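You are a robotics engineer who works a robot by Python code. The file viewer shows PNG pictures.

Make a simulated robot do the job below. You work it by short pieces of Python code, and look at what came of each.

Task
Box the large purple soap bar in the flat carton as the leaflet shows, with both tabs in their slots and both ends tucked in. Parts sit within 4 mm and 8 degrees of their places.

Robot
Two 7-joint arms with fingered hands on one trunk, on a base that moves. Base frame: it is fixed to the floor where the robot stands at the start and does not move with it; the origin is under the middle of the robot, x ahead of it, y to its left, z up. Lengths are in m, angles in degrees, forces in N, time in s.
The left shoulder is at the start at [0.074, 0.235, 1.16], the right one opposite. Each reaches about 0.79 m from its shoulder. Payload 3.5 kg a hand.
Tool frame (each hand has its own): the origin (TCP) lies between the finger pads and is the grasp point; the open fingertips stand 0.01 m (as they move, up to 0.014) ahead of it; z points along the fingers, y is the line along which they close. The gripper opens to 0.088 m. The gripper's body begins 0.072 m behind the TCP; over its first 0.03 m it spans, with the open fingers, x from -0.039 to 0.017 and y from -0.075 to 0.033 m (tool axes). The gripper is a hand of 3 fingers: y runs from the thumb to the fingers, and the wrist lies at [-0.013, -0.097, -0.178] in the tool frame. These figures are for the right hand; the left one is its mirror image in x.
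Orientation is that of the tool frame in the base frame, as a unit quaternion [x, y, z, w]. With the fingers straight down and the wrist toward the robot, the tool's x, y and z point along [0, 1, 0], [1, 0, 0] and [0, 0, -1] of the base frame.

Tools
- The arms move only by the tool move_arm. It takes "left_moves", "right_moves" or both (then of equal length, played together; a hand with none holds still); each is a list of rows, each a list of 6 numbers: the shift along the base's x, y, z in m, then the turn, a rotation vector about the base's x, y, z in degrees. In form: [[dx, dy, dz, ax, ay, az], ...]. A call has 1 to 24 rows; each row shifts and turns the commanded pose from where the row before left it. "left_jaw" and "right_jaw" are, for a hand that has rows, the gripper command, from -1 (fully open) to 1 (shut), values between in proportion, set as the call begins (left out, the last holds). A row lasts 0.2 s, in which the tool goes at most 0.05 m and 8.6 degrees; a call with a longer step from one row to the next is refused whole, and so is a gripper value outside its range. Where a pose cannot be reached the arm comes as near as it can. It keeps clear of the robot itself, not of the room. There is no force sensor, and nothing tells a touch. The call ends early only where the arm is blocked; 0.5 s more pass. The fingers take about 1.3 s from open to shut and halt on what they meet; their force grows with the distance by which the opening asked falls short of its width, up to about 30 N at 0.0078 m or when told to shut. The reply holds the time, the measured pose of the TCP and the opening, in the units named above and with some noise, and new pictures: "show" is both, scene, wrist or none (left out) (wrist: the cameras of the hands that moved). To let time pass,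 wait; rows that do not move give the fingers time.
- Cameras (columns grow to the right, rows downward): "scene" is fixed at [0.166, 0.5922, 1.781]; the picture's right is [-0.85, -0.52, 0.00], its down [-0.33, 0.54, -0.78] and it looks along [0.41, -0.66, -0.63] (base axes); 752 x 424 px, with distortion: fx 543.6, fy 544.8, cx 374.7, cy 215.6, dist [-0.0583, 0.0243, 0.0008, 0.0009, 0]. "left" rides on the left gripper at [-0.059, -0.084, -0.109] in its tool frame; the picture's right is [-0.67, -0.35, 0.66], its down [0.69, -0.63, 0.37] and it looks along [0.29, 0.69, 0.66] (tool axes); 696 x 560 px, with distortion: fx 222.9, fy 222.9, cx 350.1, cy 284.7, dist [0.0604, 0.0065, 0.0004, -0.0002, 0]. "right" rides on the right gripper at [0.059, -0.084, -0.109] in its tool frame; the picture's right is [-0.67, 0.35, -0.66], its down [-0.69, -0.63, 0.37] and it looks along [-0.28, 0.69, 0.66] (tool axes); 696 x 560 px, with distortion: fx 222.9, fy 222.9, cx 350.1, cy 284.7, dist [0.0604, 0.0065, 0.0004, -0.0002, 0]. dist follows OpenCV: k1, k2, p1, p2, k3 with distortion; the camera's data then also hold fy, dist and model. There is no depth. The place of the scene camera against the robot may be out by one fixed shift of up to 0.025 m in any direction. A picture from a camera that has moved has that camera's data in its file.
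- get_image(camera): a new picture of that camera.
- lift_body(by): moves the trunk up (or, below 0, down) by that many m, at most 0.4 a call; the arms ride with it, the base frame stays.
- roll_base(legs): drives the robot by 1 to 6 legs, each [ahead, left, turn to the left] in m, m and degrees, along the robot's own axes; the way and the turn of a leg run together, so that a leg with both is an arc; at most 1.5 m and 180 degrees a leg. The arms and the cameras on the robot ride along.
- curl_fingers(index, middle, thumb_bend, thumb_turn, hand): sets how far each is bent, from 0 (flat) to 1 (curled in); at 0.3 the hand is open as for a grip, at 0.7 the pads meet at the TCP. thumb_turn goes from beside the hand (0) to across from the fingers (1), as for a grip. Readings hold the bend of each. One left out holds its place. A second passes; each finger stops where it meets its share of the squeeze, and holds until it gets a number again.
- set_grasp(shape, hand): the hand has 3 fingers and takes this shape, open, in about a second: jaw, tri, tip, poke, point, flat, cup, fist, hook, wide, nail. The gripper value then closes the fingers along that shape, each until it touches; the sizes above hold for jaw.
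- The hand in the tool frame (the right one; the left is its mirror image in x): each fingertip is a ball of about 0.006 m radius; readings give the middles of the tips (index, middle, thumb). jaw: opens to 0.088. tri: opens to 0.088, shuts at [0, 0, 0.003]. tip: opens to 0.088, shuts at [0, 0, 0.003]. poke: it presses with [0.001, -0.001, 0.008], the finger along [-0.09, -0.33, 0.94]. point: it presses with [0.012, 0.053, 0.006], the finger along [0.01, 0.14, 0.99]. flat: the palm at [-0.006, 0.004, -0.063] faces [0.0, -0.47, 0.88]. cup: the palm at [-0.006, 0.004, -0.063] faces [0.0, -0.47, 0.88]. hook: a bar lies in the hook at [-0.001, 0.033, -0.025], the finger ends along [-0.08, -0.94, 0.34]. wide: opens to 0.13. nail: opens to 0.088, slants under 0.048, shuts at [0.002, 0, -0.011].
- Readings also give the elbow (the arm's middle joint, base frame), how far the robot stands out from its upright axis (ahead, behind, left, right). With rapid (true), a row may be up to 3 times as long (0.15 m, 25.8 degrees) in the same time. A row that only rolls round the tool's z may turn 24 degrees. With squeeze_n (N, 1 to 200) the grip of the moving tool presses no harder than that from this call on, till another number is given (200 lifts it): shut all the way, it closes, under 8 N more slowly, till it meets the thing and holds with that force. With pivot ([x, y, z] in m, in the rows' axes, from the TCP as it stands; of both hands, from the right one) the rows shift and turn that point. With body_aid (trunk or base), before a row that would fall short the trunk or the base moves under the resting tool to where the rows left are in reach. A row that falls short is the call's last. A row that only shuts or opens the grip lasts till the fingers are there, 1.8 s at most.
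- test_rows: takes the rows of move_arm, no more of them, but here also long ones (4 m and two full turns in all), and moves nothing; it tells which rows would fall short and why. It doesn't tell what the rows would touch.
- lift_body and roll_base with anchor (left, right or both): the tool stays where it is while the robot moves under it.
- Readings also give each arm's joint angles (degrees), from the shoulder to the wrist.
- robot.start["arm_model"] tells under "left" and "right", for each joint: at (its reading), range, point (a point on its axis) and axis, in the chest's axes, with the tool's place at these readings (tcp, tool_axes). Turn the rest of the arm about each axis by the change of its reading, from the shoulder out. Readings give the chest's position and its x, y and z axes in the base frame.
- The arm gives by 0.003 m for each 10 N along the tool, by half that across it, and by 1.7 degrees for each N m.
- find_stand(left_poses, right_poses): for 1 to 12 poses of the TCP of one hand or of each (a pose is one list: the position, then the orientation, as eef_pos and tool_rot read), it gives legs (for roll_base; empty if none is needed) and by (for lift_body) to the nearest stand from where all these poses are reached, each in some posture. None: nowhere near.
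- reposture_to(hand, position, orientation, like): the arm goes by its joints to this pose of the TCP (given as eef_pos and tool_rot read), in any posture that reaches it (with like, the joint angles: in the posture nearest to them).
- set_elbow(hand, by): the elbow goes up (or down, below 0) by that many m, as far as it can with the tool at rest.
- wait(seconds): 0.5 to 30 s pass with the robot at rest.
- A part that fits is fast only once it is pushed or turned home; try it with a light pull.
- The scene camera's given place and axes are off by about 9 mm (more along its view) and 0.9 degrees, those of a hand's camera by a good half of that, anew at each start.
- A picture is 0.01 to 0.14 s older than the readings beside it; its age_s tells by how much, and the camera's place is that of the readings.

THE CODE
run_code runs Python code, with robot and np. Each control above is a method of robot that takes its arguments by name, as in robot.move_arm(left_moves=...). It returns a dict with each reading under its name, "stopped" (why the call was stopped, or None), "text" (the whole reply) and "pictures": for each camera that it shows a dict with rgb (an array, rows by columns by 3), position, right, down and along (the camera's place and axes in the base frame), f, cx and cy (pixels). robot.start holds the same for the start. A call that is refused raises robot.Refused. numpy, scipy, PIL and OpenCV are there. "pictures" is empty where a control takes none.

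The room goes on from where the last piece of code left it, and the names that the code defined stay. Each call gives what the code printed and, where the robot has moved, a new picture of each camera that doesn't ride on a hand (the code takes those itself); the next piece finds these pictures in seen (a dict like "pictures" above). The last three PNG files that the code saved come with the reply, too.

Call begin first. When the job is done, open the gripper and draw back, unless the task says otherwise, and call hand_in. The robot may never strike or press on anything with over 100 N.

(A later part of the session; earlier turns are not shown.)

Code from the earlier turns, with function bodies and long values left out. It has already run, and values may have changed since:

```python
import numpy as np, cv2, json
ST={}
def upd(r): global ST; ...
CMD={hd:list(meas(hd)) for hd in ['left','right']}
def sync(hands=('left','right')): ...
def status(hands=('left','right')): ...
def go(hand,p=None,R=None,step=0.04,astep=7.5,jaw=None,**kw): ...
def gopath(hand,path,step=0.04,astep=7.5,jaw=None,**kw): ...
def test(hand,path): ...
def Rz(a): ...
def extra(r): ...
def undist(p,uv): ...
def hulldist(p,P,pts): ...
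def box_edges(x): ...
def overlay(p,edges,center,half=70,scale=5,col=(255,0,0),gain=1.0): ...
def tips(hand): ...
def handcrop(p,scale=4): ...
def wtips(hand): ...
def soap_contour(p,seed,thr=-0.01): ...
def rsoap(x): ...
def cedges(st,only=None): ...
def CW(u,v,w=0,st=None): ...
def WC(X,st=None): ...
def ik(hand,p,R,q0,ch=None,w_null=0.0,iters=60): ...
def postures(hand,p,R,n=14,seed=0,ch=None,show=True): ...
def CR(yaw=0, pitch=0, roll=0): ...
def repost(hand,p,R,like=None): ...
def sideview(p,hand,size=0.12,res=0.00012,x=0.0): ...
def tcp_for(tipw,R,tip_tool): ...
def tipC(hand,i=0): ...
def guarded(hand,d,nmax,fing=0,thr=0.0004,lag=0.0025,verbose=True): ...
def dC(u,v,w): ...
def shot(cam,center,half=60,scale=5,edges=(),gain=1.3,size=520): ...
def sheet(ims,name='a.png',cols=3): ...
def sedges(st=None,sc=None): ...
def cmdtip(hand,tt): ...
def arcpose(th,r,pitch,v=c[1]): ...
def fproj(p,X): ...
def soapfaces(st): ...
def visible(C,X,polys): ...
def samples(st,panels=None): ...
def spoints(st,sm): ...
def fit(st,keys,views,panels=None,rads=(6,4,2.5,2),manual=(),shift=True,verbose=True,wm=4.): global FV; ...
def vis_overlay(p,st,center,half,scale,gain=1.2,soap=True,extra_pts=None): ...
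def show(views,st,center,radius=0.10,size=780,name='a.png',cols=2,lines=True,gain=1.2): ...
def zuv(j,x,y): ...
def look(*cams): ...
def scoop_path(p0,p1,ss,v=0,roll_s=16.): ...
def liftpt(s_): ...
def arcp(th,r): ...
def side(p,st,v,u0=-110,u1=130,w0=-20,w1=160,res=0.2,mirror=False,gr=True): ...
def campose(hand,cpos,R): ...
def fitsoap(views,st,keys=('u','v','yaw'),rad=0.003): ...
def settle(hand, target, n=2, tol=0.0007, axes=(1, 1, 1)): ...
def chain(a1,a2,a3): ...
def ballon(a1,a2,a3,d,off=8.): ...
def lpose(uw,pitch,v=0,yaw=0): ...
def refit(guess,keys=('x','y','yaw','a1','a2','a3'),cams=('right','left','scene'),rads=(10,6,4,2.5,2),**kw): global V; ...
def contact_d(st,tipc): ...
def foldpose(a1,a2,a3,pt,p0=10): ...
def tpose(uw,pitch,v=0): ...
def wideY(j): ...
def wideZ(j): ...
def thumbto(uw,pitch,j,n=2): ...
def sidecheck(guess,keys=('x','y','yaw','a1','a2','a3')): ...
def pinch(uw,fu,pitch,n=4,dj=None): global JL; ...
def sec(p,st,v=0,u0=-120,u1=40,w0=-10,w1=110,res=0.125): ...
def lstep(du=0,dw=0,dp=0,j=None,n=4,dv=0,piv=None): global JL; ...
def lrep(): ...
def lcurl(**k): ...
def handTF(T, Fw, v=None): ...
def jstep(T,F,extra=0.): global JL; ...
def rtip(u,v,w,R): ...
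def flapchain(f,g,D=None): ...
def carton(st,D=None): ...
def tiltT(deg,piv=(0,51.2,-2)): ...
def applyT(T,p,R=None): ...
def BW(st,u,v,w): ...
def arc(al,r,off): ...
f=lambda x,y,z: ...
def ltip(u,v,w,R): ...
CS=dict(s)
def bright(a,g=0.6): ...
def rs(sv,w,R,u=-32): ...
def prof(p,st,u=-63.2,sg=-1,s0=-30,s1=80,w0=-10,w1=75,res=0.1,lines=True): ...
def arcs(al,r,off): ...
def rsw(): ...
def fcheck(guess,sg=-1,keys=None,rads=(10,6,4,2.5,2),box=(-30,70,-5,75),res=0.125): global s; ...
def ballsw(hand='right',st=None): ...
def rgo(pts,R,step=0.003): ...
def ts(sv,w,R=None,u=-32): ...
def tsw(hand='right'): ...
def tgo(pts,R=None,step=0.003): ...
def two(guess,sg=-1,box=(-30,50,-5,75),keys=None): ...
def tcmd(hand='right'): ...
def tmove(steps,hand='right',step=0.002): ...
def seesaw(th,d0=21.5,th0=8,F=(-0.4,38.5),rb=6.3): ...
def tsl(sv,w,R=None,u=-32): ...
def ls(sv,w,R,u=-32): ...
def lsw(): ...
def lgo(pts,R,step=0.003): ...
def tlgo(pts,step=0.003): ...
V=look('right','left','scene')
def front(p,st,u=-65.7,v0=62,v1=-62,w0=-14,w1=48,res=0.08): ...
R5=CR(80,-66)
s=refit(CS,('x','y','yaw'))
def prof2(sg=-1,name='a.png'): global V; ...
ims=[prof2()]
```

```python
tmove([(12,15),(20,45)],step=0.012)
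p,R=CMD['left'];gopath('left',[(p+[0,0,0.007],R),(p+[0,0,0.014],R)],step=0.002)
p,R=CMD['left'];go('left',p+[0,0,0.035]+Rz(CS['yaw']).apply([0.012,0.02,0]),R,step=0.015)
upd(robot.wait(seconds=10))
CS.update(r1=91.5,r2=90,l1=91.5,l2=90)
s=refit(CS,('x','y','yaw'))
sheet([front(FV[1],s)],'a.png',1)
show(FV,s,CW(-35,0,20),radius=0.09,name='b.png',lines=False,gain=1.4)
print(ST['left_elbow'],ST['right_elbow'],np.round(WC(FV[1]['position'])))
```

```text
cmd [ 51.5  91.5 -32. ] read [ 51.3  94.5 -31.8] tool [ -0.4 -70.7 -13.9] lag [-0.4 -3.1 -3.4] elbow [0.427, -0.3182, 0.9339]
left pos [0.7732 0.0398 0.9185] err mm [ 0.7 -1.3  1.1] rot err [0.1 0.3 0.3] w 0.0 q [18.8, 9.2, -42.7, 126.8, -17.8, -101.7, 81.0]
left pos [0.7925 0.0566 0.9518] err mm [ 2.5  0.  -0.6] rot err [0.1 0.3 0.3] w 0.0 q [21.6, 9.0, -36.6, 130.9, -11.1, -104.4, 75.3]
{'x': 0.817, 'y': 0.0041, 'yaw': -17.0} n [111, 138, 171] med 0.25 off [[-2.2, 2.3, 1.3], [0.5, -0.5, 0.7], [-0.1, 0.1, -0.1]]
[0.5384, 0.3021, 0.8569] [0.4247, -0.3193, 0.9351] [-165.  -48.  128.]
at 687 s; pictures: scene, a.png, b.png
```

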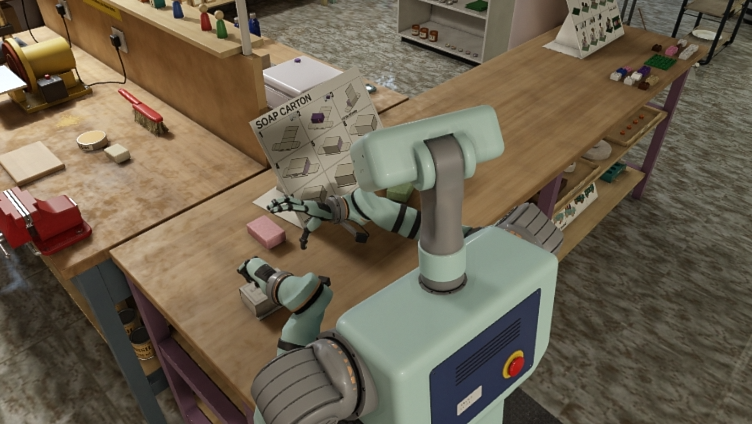

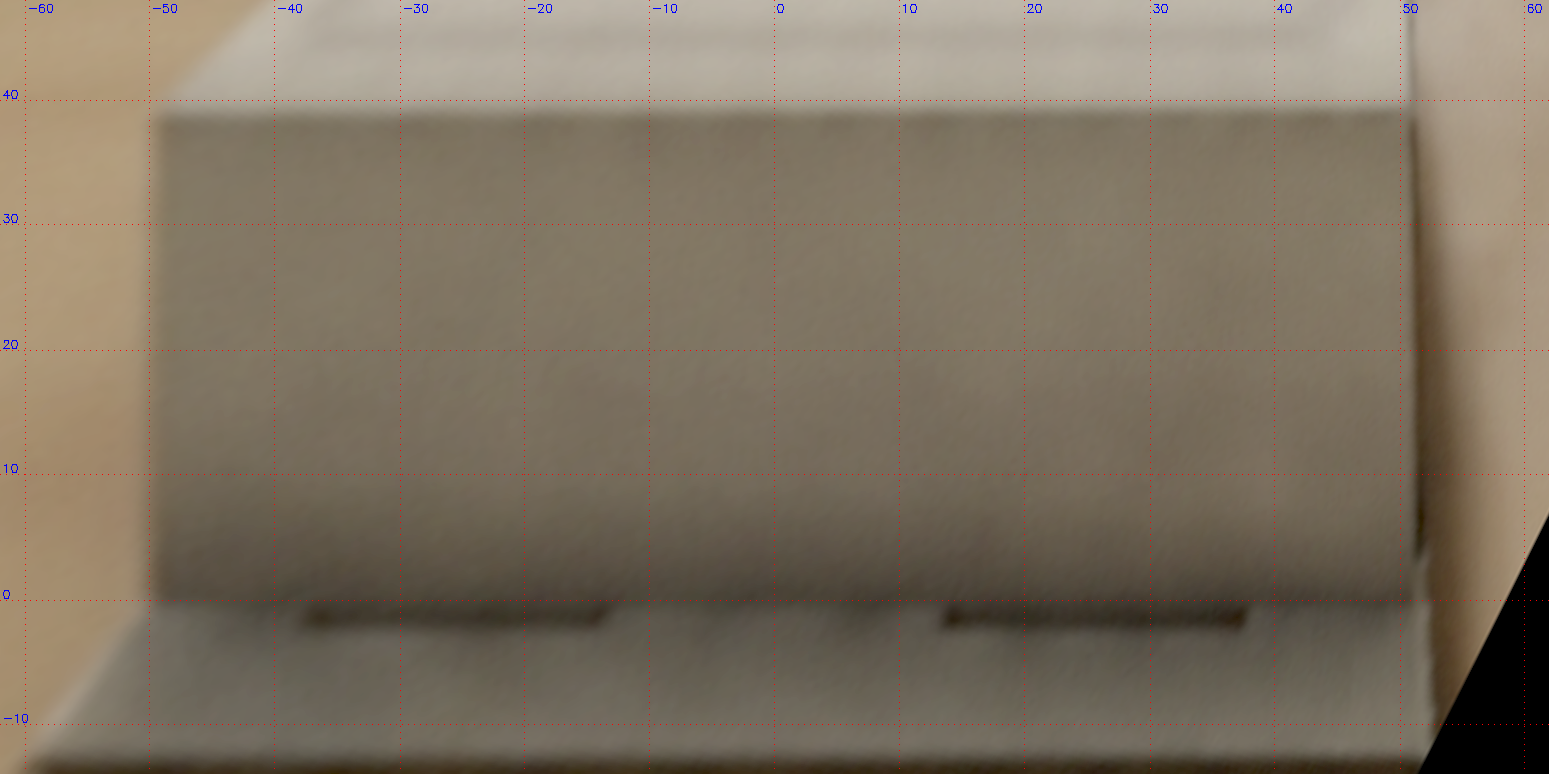

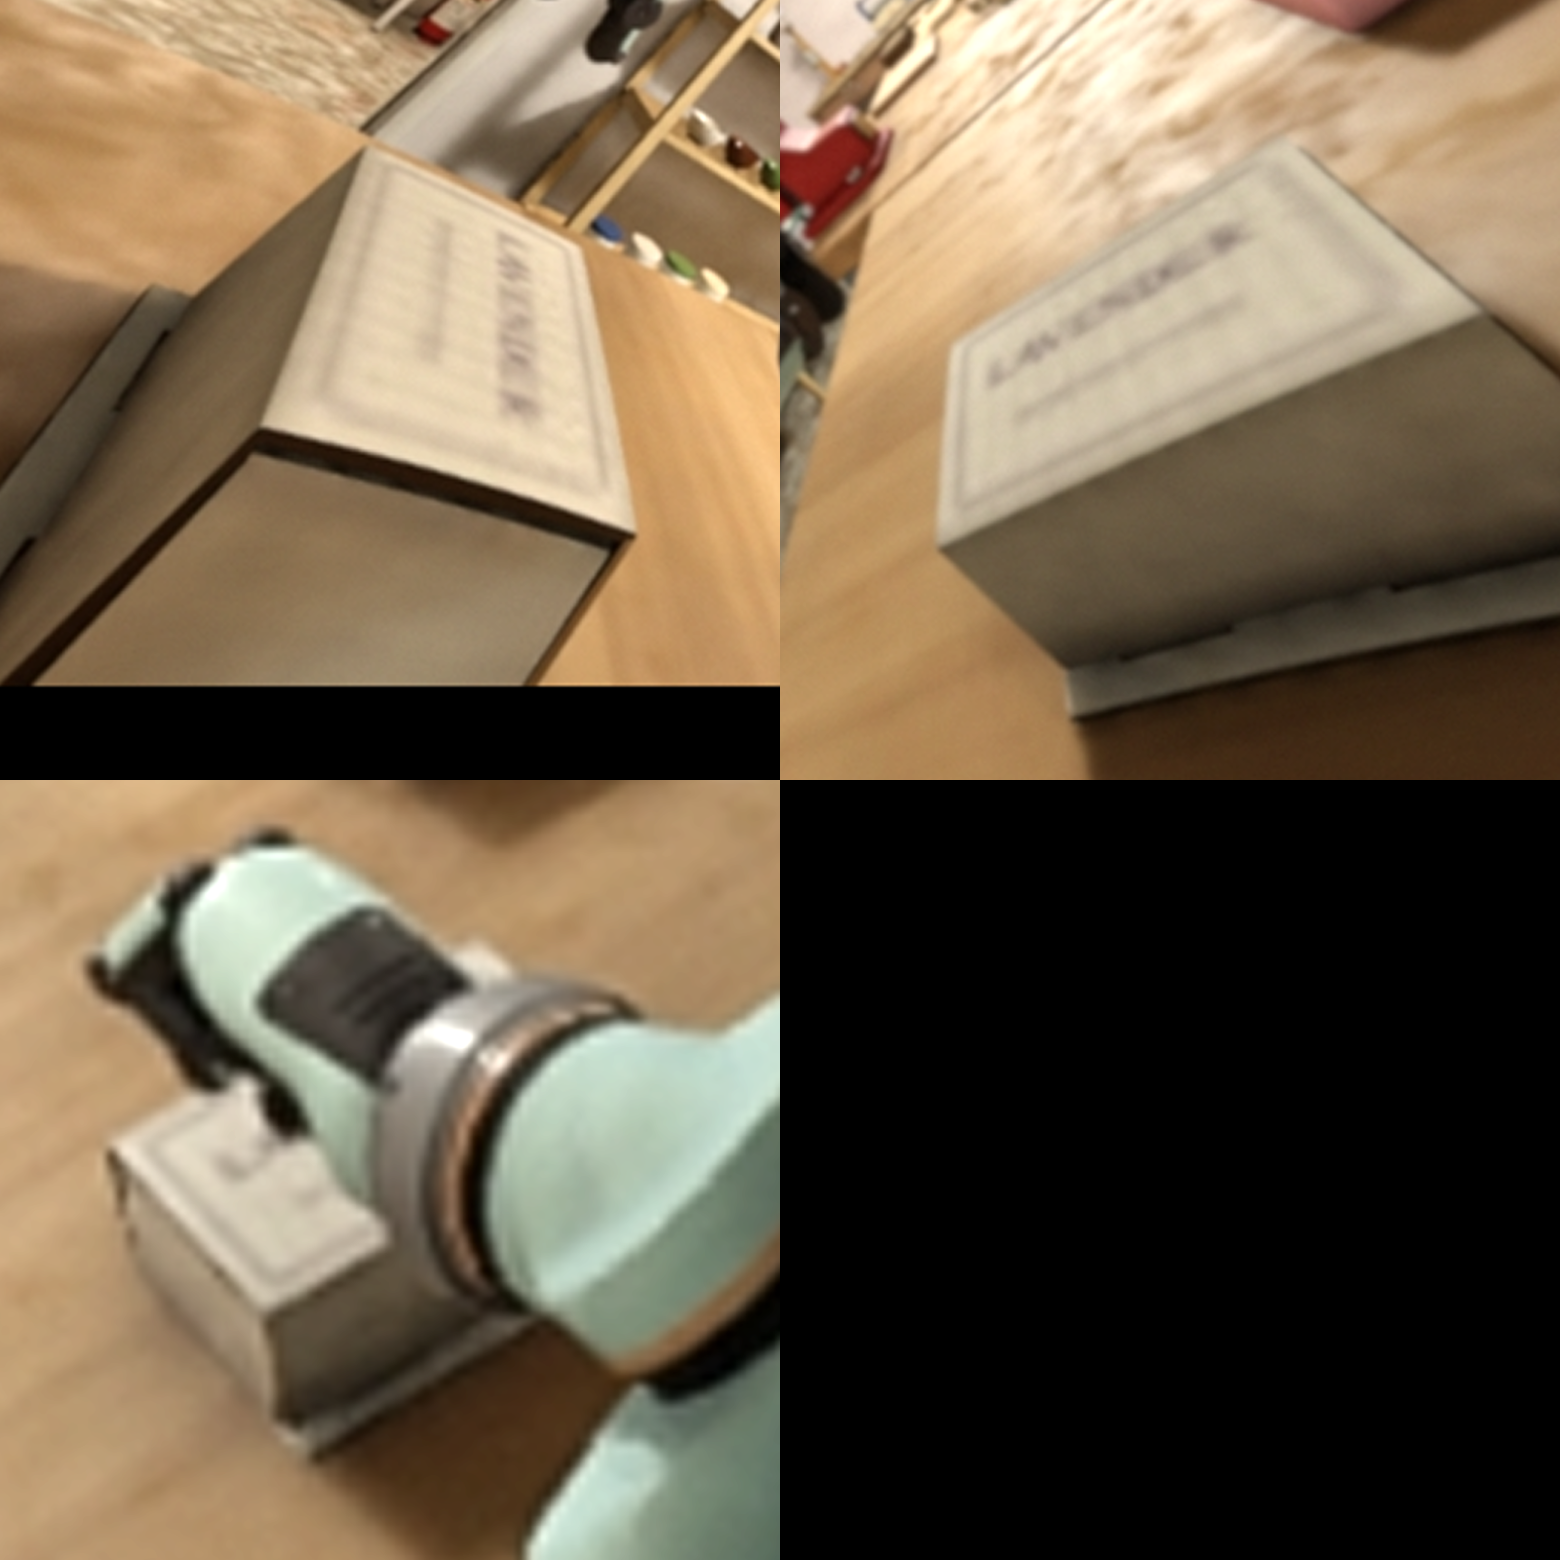

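```python
pl=[ltip(-70,80,170,CR(0,-38)),ltip(-110,130,210,CR(-10,-35))]
print(test('left',pl)['text'])
gopath('left',pl,step=0.025,astep=5);print(ST['left_elbow'])
pr=[ts(70,140,CR(75,-55),u=-60),(CW(-130,-190,230),CR(35,-40))]
print(test('right',pr)['text'])
gopath('right',pr,step=0.025,astep=5);print(ST['right_elbow'])
upd(robot.set_grasp(shape='jaw',hand='left'));upd(robot.set_grasp(shape='jaw',hand='right'))
upd(robot.move_arm(left_moves=[[0]*6],right_moves=[[0]*6],left_jaw=-1,right_jaw=-1))
upd(robot.wait(seconds=5))
V=look('right','left','scene')
from PIL import Image
a=cv2.resize(robot.start['pictures']['scene']['rgb'],None,fx=2,fy=2,interpolation=cv2.INTER_CUBIC)
b=cv2.resize(V[2]['rgb'],None,fx=2,fy=2,interpolation=cv2.INTER_CUBIC)
Image.fromarray(np.vstack([a,b]).astype(np.uint8)).save('a.png')
Image.fromarray(np.hstack([cv2.resize(np.asarray(V[i]['rgb']).astype(np.uint8),None,fx=1.4,fy=1.4,interpolation=cv2.INTER_CUBIC) for i in (1,0)])).save('b.png')
status()
```

```text
left hand would fall short: row 1, 2 (row 1: joint 4 at its end (1 is at the shoulder); short by 0.03 m and 4.0 degrees; the last pose is in reach with the trunk moved by 0.1 m; with body_aid the robot looks for a place from which the rows are in reach)
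left fingertips at the last pose, as now bent (base frame): [[0.756, 0.158, 1.072], [0.736, 0.178, 1.104], [0.733, 0.166, 1.1]]
EXTRA {'left hand out of reach, approached as far as the arm can': 'row 3 (row 3: joint 4 at its end (1 is at the shoulder); short by 0.006 m and 1.0 degrees)'}
STOPPED None
left pos [0.7806 0.0868 1.0107] err mm [ 26.5 -74.8 -63.7] rot err [-0.9 -2.5 14.2] w 0.0 q [21.7, 6.7, -25.8, 144.1, 4.3, -107.2, 58.7]
[0.5372, 0.2961, 0.8591]
right hand would fall short: row 2 (row 2: joint 4 at its end (1 is at the shoulder); short by 0.058 m and 17.0 degrees; the last pose is in reach with the trunk moved by 0.1 m; with body_aid the robot looks for a place from which the rows are in reach)
right fingertips at the last pose, as now bent (base frame): [[0.682, -0.118, 1.15], [0.687, -0.131, 1.148], [0.579, -0.156, 1.059]]
EXTRA {'right hand out of reach, approached as far as the arm can': 'row 9 (row 9: joint 4 at its end (1 is at the shoulder); short by 0.006 m and 2.0 degrees)'}
STOPPED None
right pos [ 0.6814 -0.1053  1.0793] err mm [ 44.1  33.9 -13. ] rot err [ 3.3 -4.1 15.2] w 0.1301 q [136.2, 76.5, -142.4, 144.1, 119.1, 47.7, -40.4]
[0.3856, -0.3849, 1.33]
left pos [0.7808 0.0871 1.0107] err mm [0.2 0.3 0. ] rot err [0.  0.1 0.3] w 0.0847 q [21.9, 6.6, -25.9, 144.1, 4.2, -107.5, 58.8]
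right pos [ 0.6811 -0.1056  1.079 ] err mm [-0.3 -0.3 -0.3] rot err [-0.2 -0.  -0. ] w 0.0878 q [136.3, 76.5, -142.4, 144.0, 119.2, 47.4, -40.4]
at 698 s; pictures: scene, a.png, b.png
```

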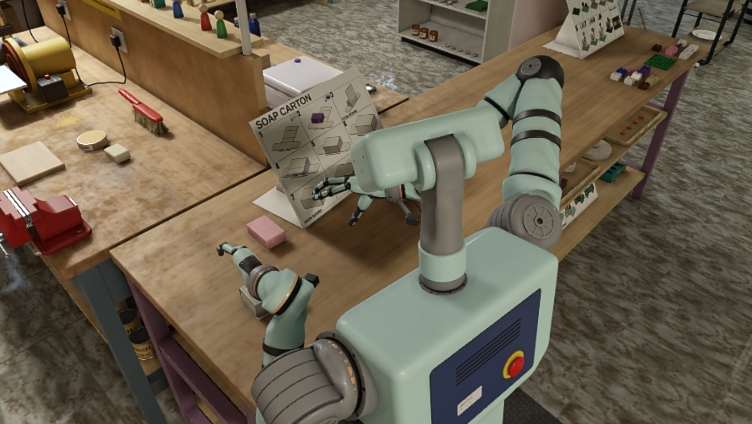

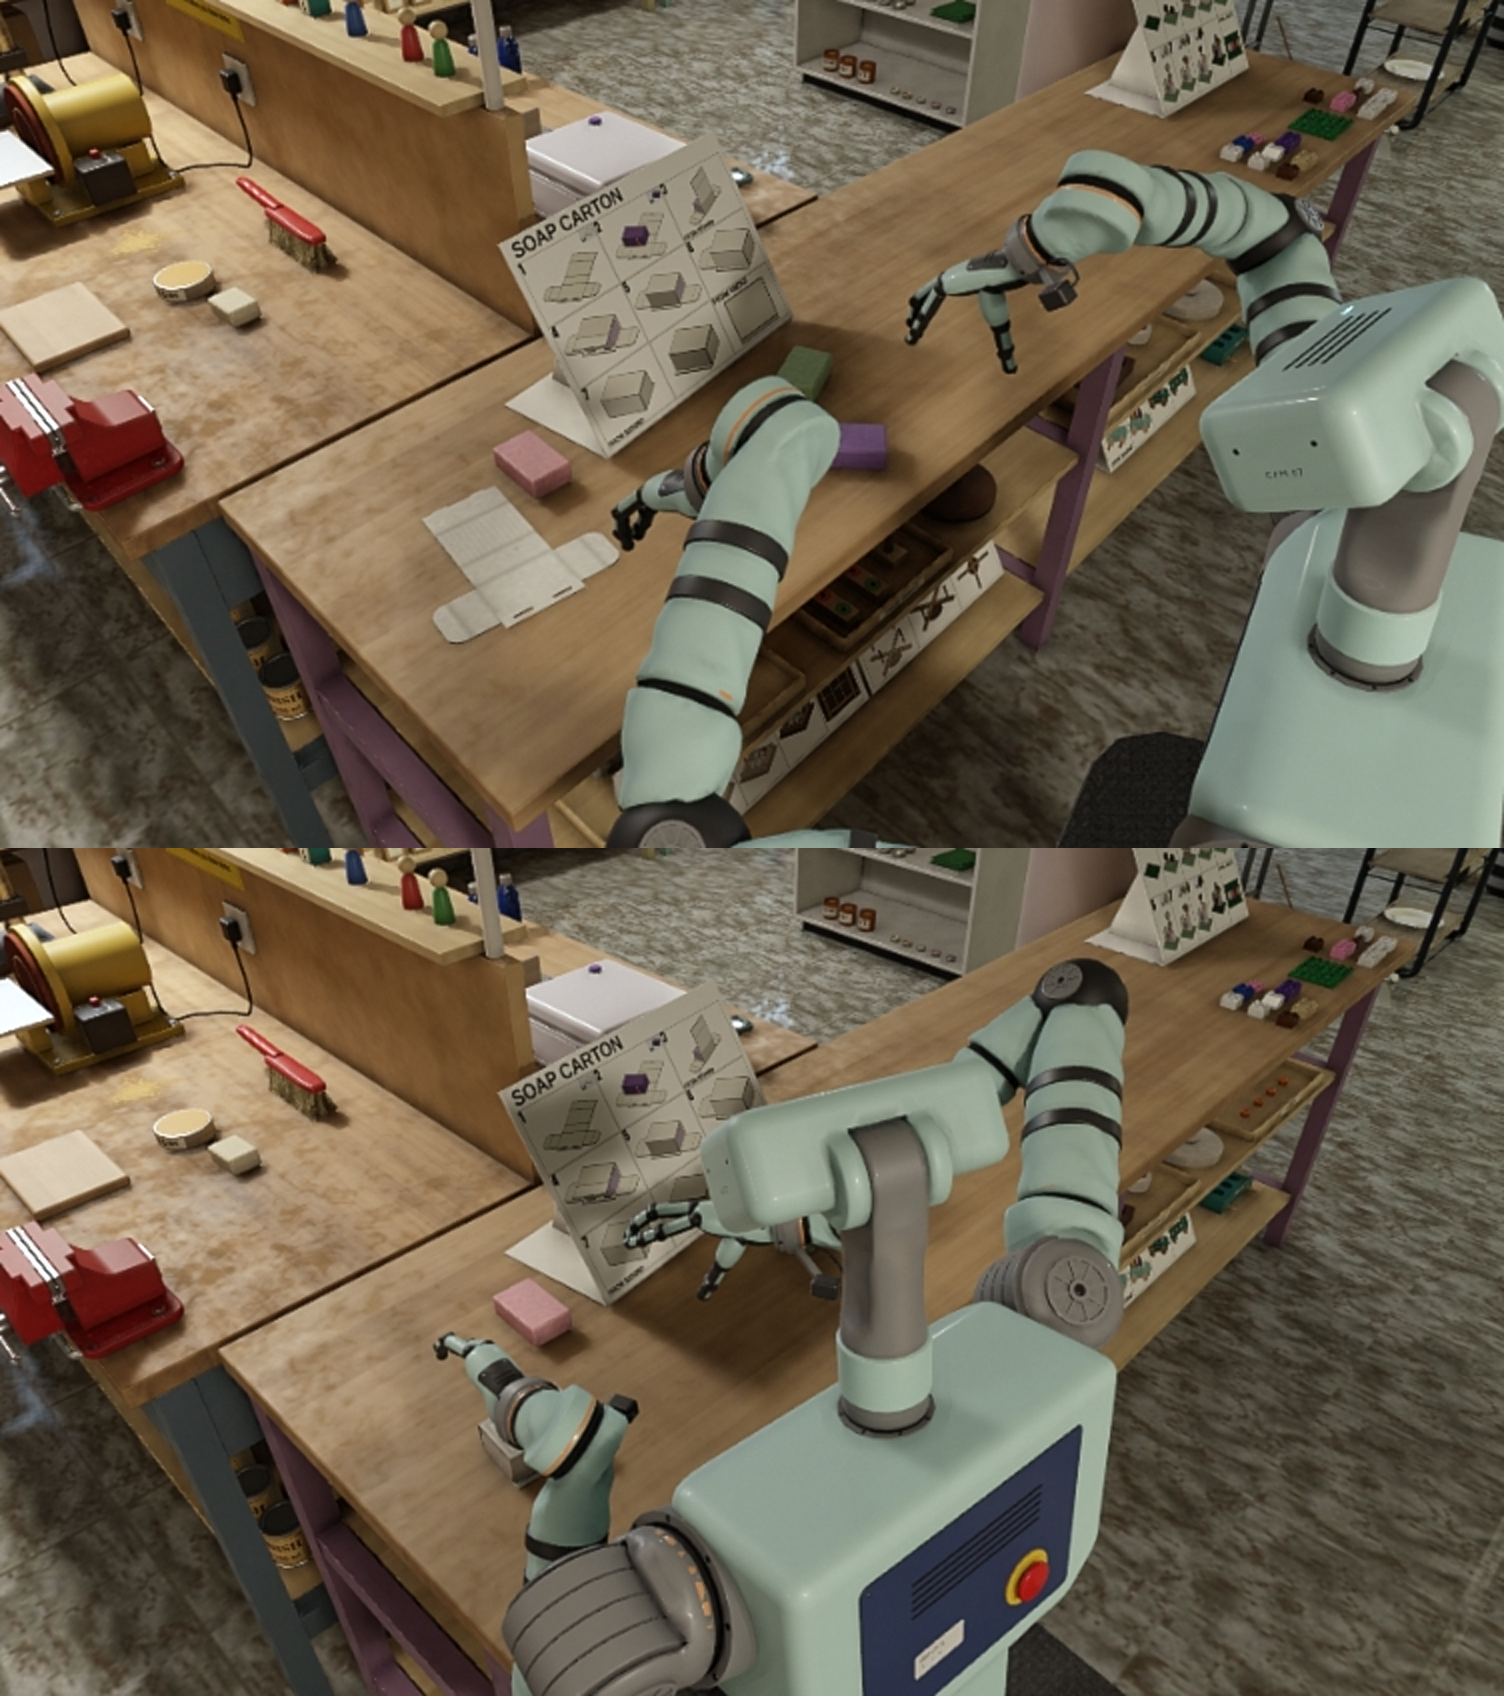

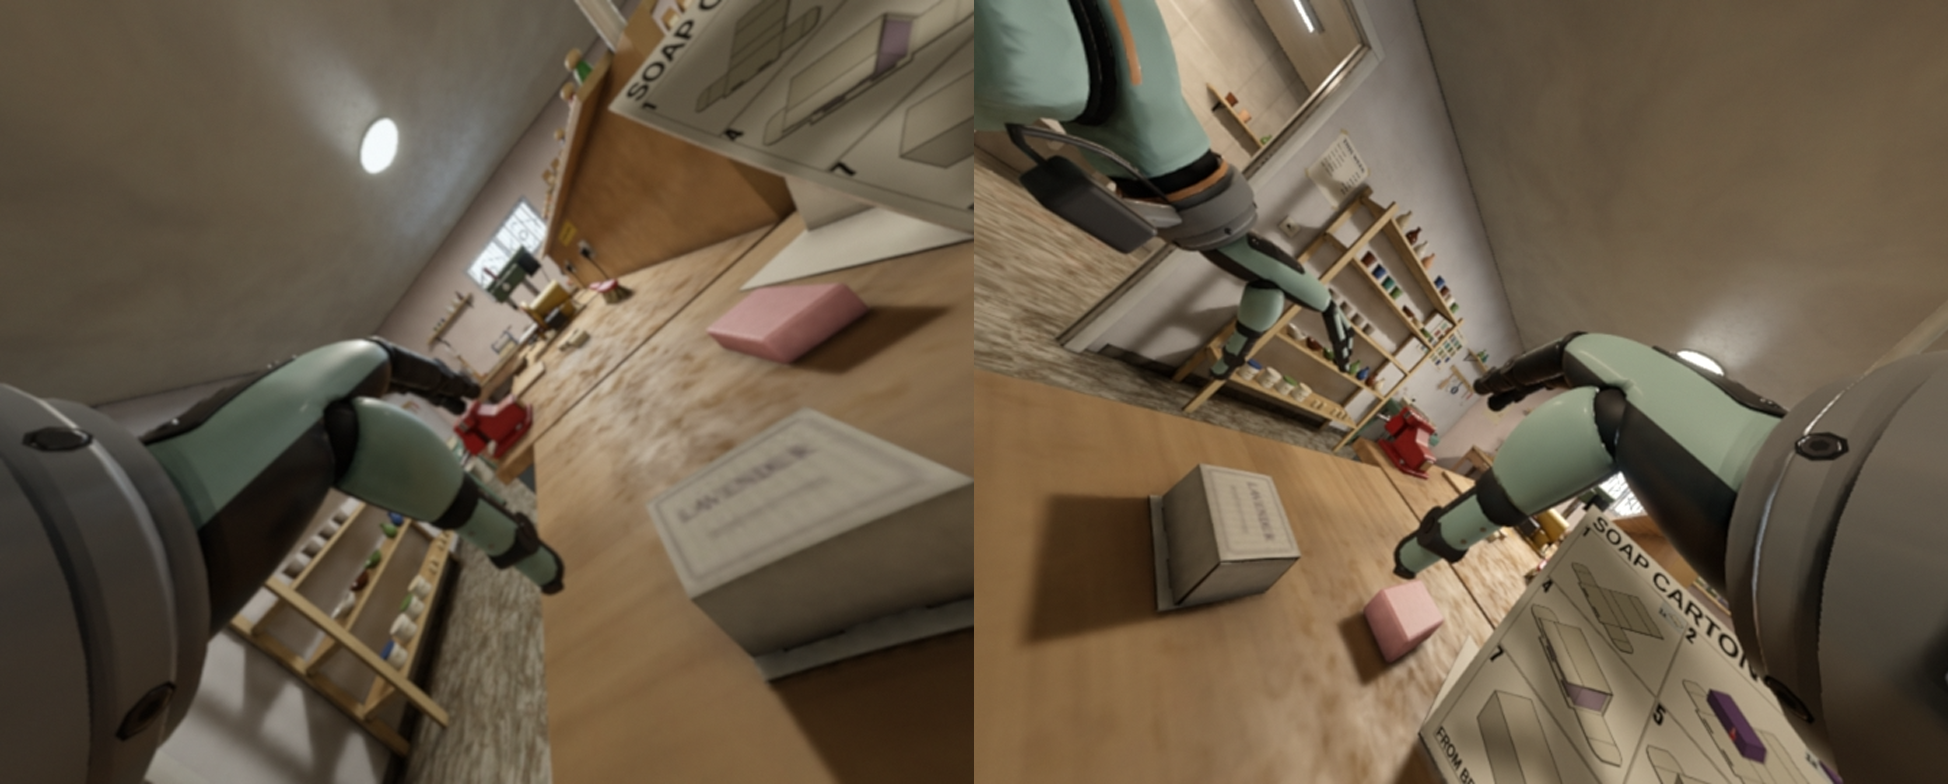

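```python
r=upd(robot.roll_base(legs=[[-0.22,0,0]]));print(r['stopped'],extra(r));sync()
upd(robot.wait(seconds=20))
V=look('right','left','scene')
a=np.asarray(robot.start['pictures']['scene']['rgb'])[120:360,190:470];b=np.asarray(V[2]['rgb'])[120:360,190:470]
Image.fromarray(np.hstack([cv2.resize(x.astype(np.uint8),None,fx=3.2,fy=3.2,interpolation=cv2.INTER_CUBIC) for x in (a,b)])).save('a.png')
show(V,CS,CW(-35,0,20),radius=0.09,name='b.png',lines=False,gain=1.3,cols=3,size=600)
status()
```

```text
None {}
left pos [0.5746 0.1569 1.0101] err mm [1.2 0.1 0. ] rot err [-0.1  0.3  0. ] w 0.0847 q [21.9, 6.6, -25.9, 144.1, 4.2, -107.5, 58.8]
right pos [ 0.4766 -0.0357  1.0797] err mm [ 1.9 -0.2 -1.5] rot err [0.2 0.1 0.2] w 0.0878 q [136.3, 76.5, -142.4, 144.0, 119.2, 47.4, -40.4]
at 720 s; pictures: scene, a.png, b.png
```

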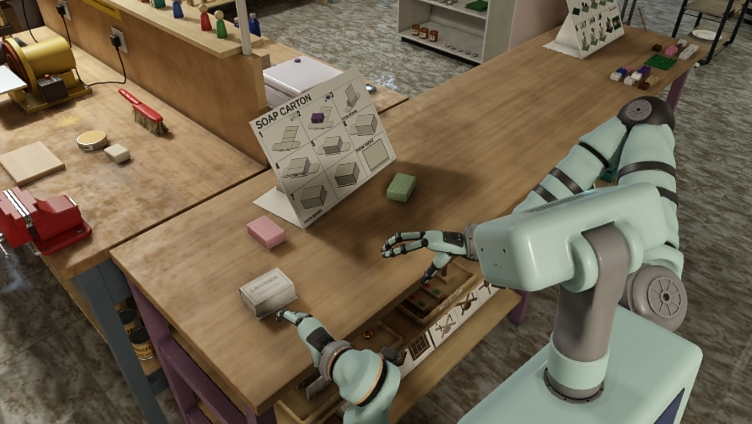

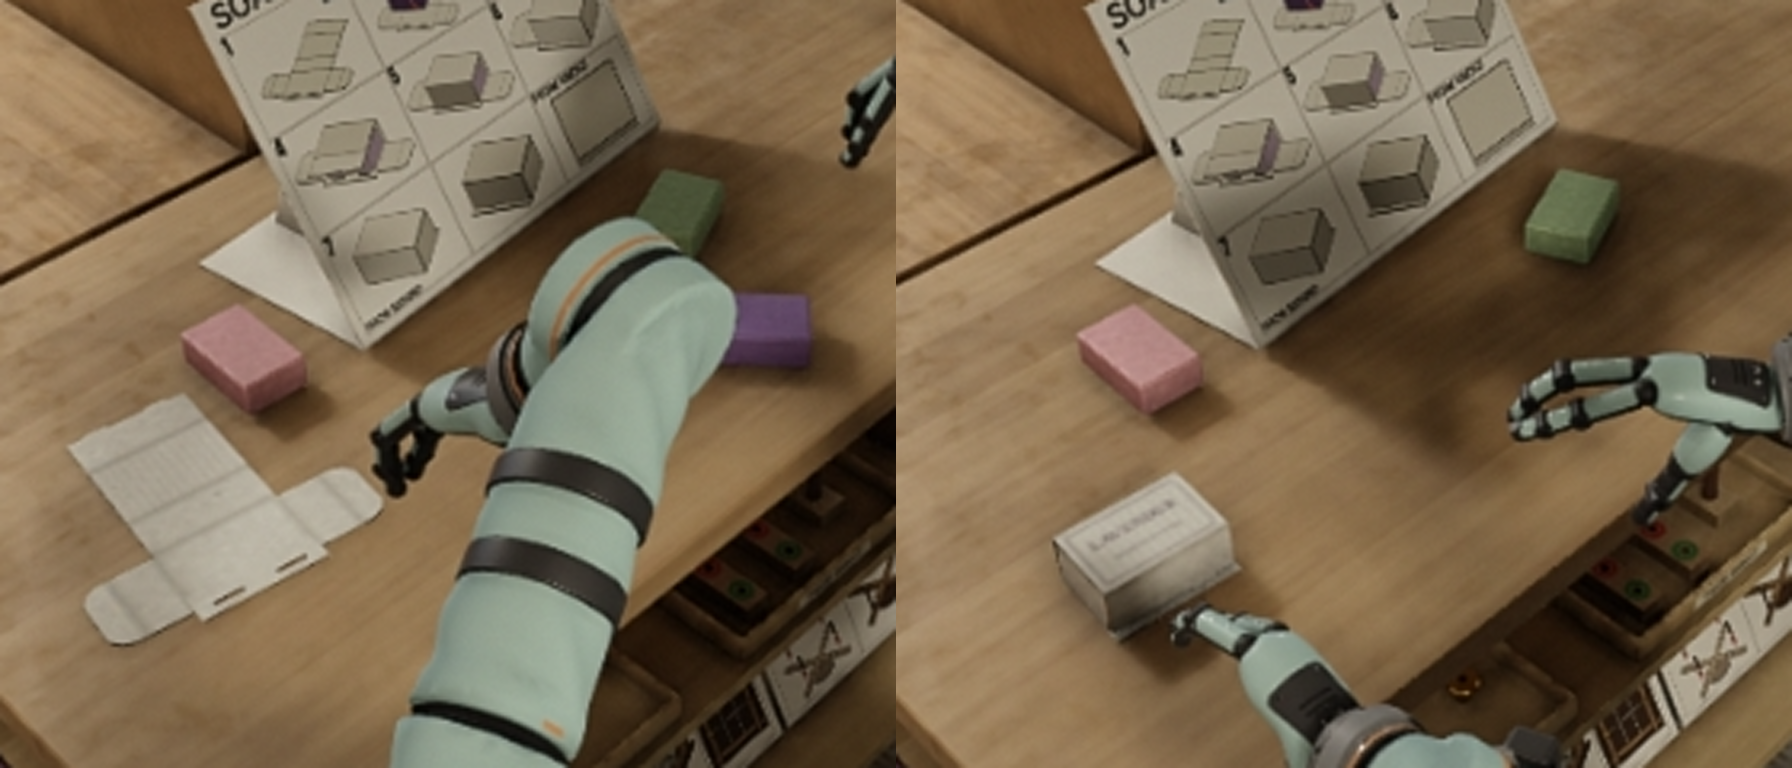

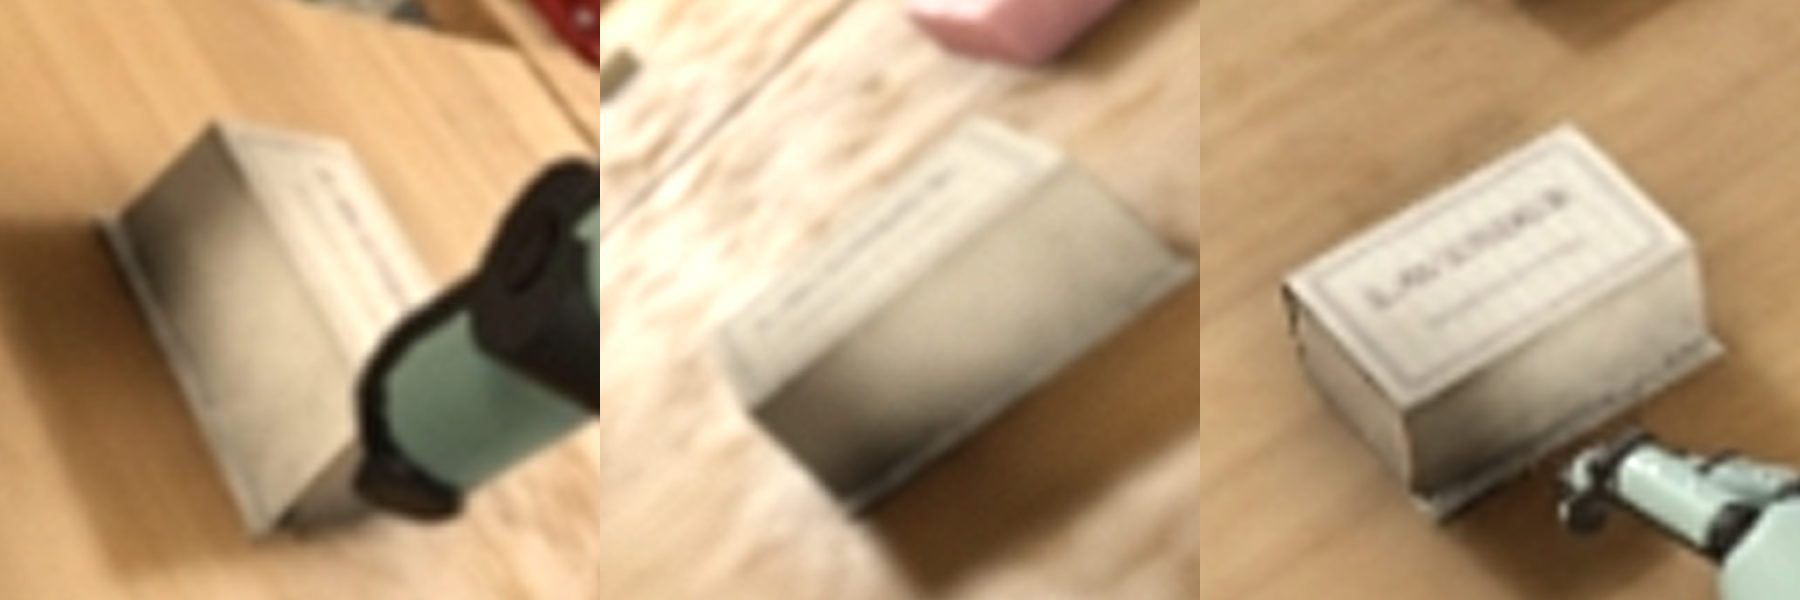

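Request:
hand_in()

```text
Handed in.
```

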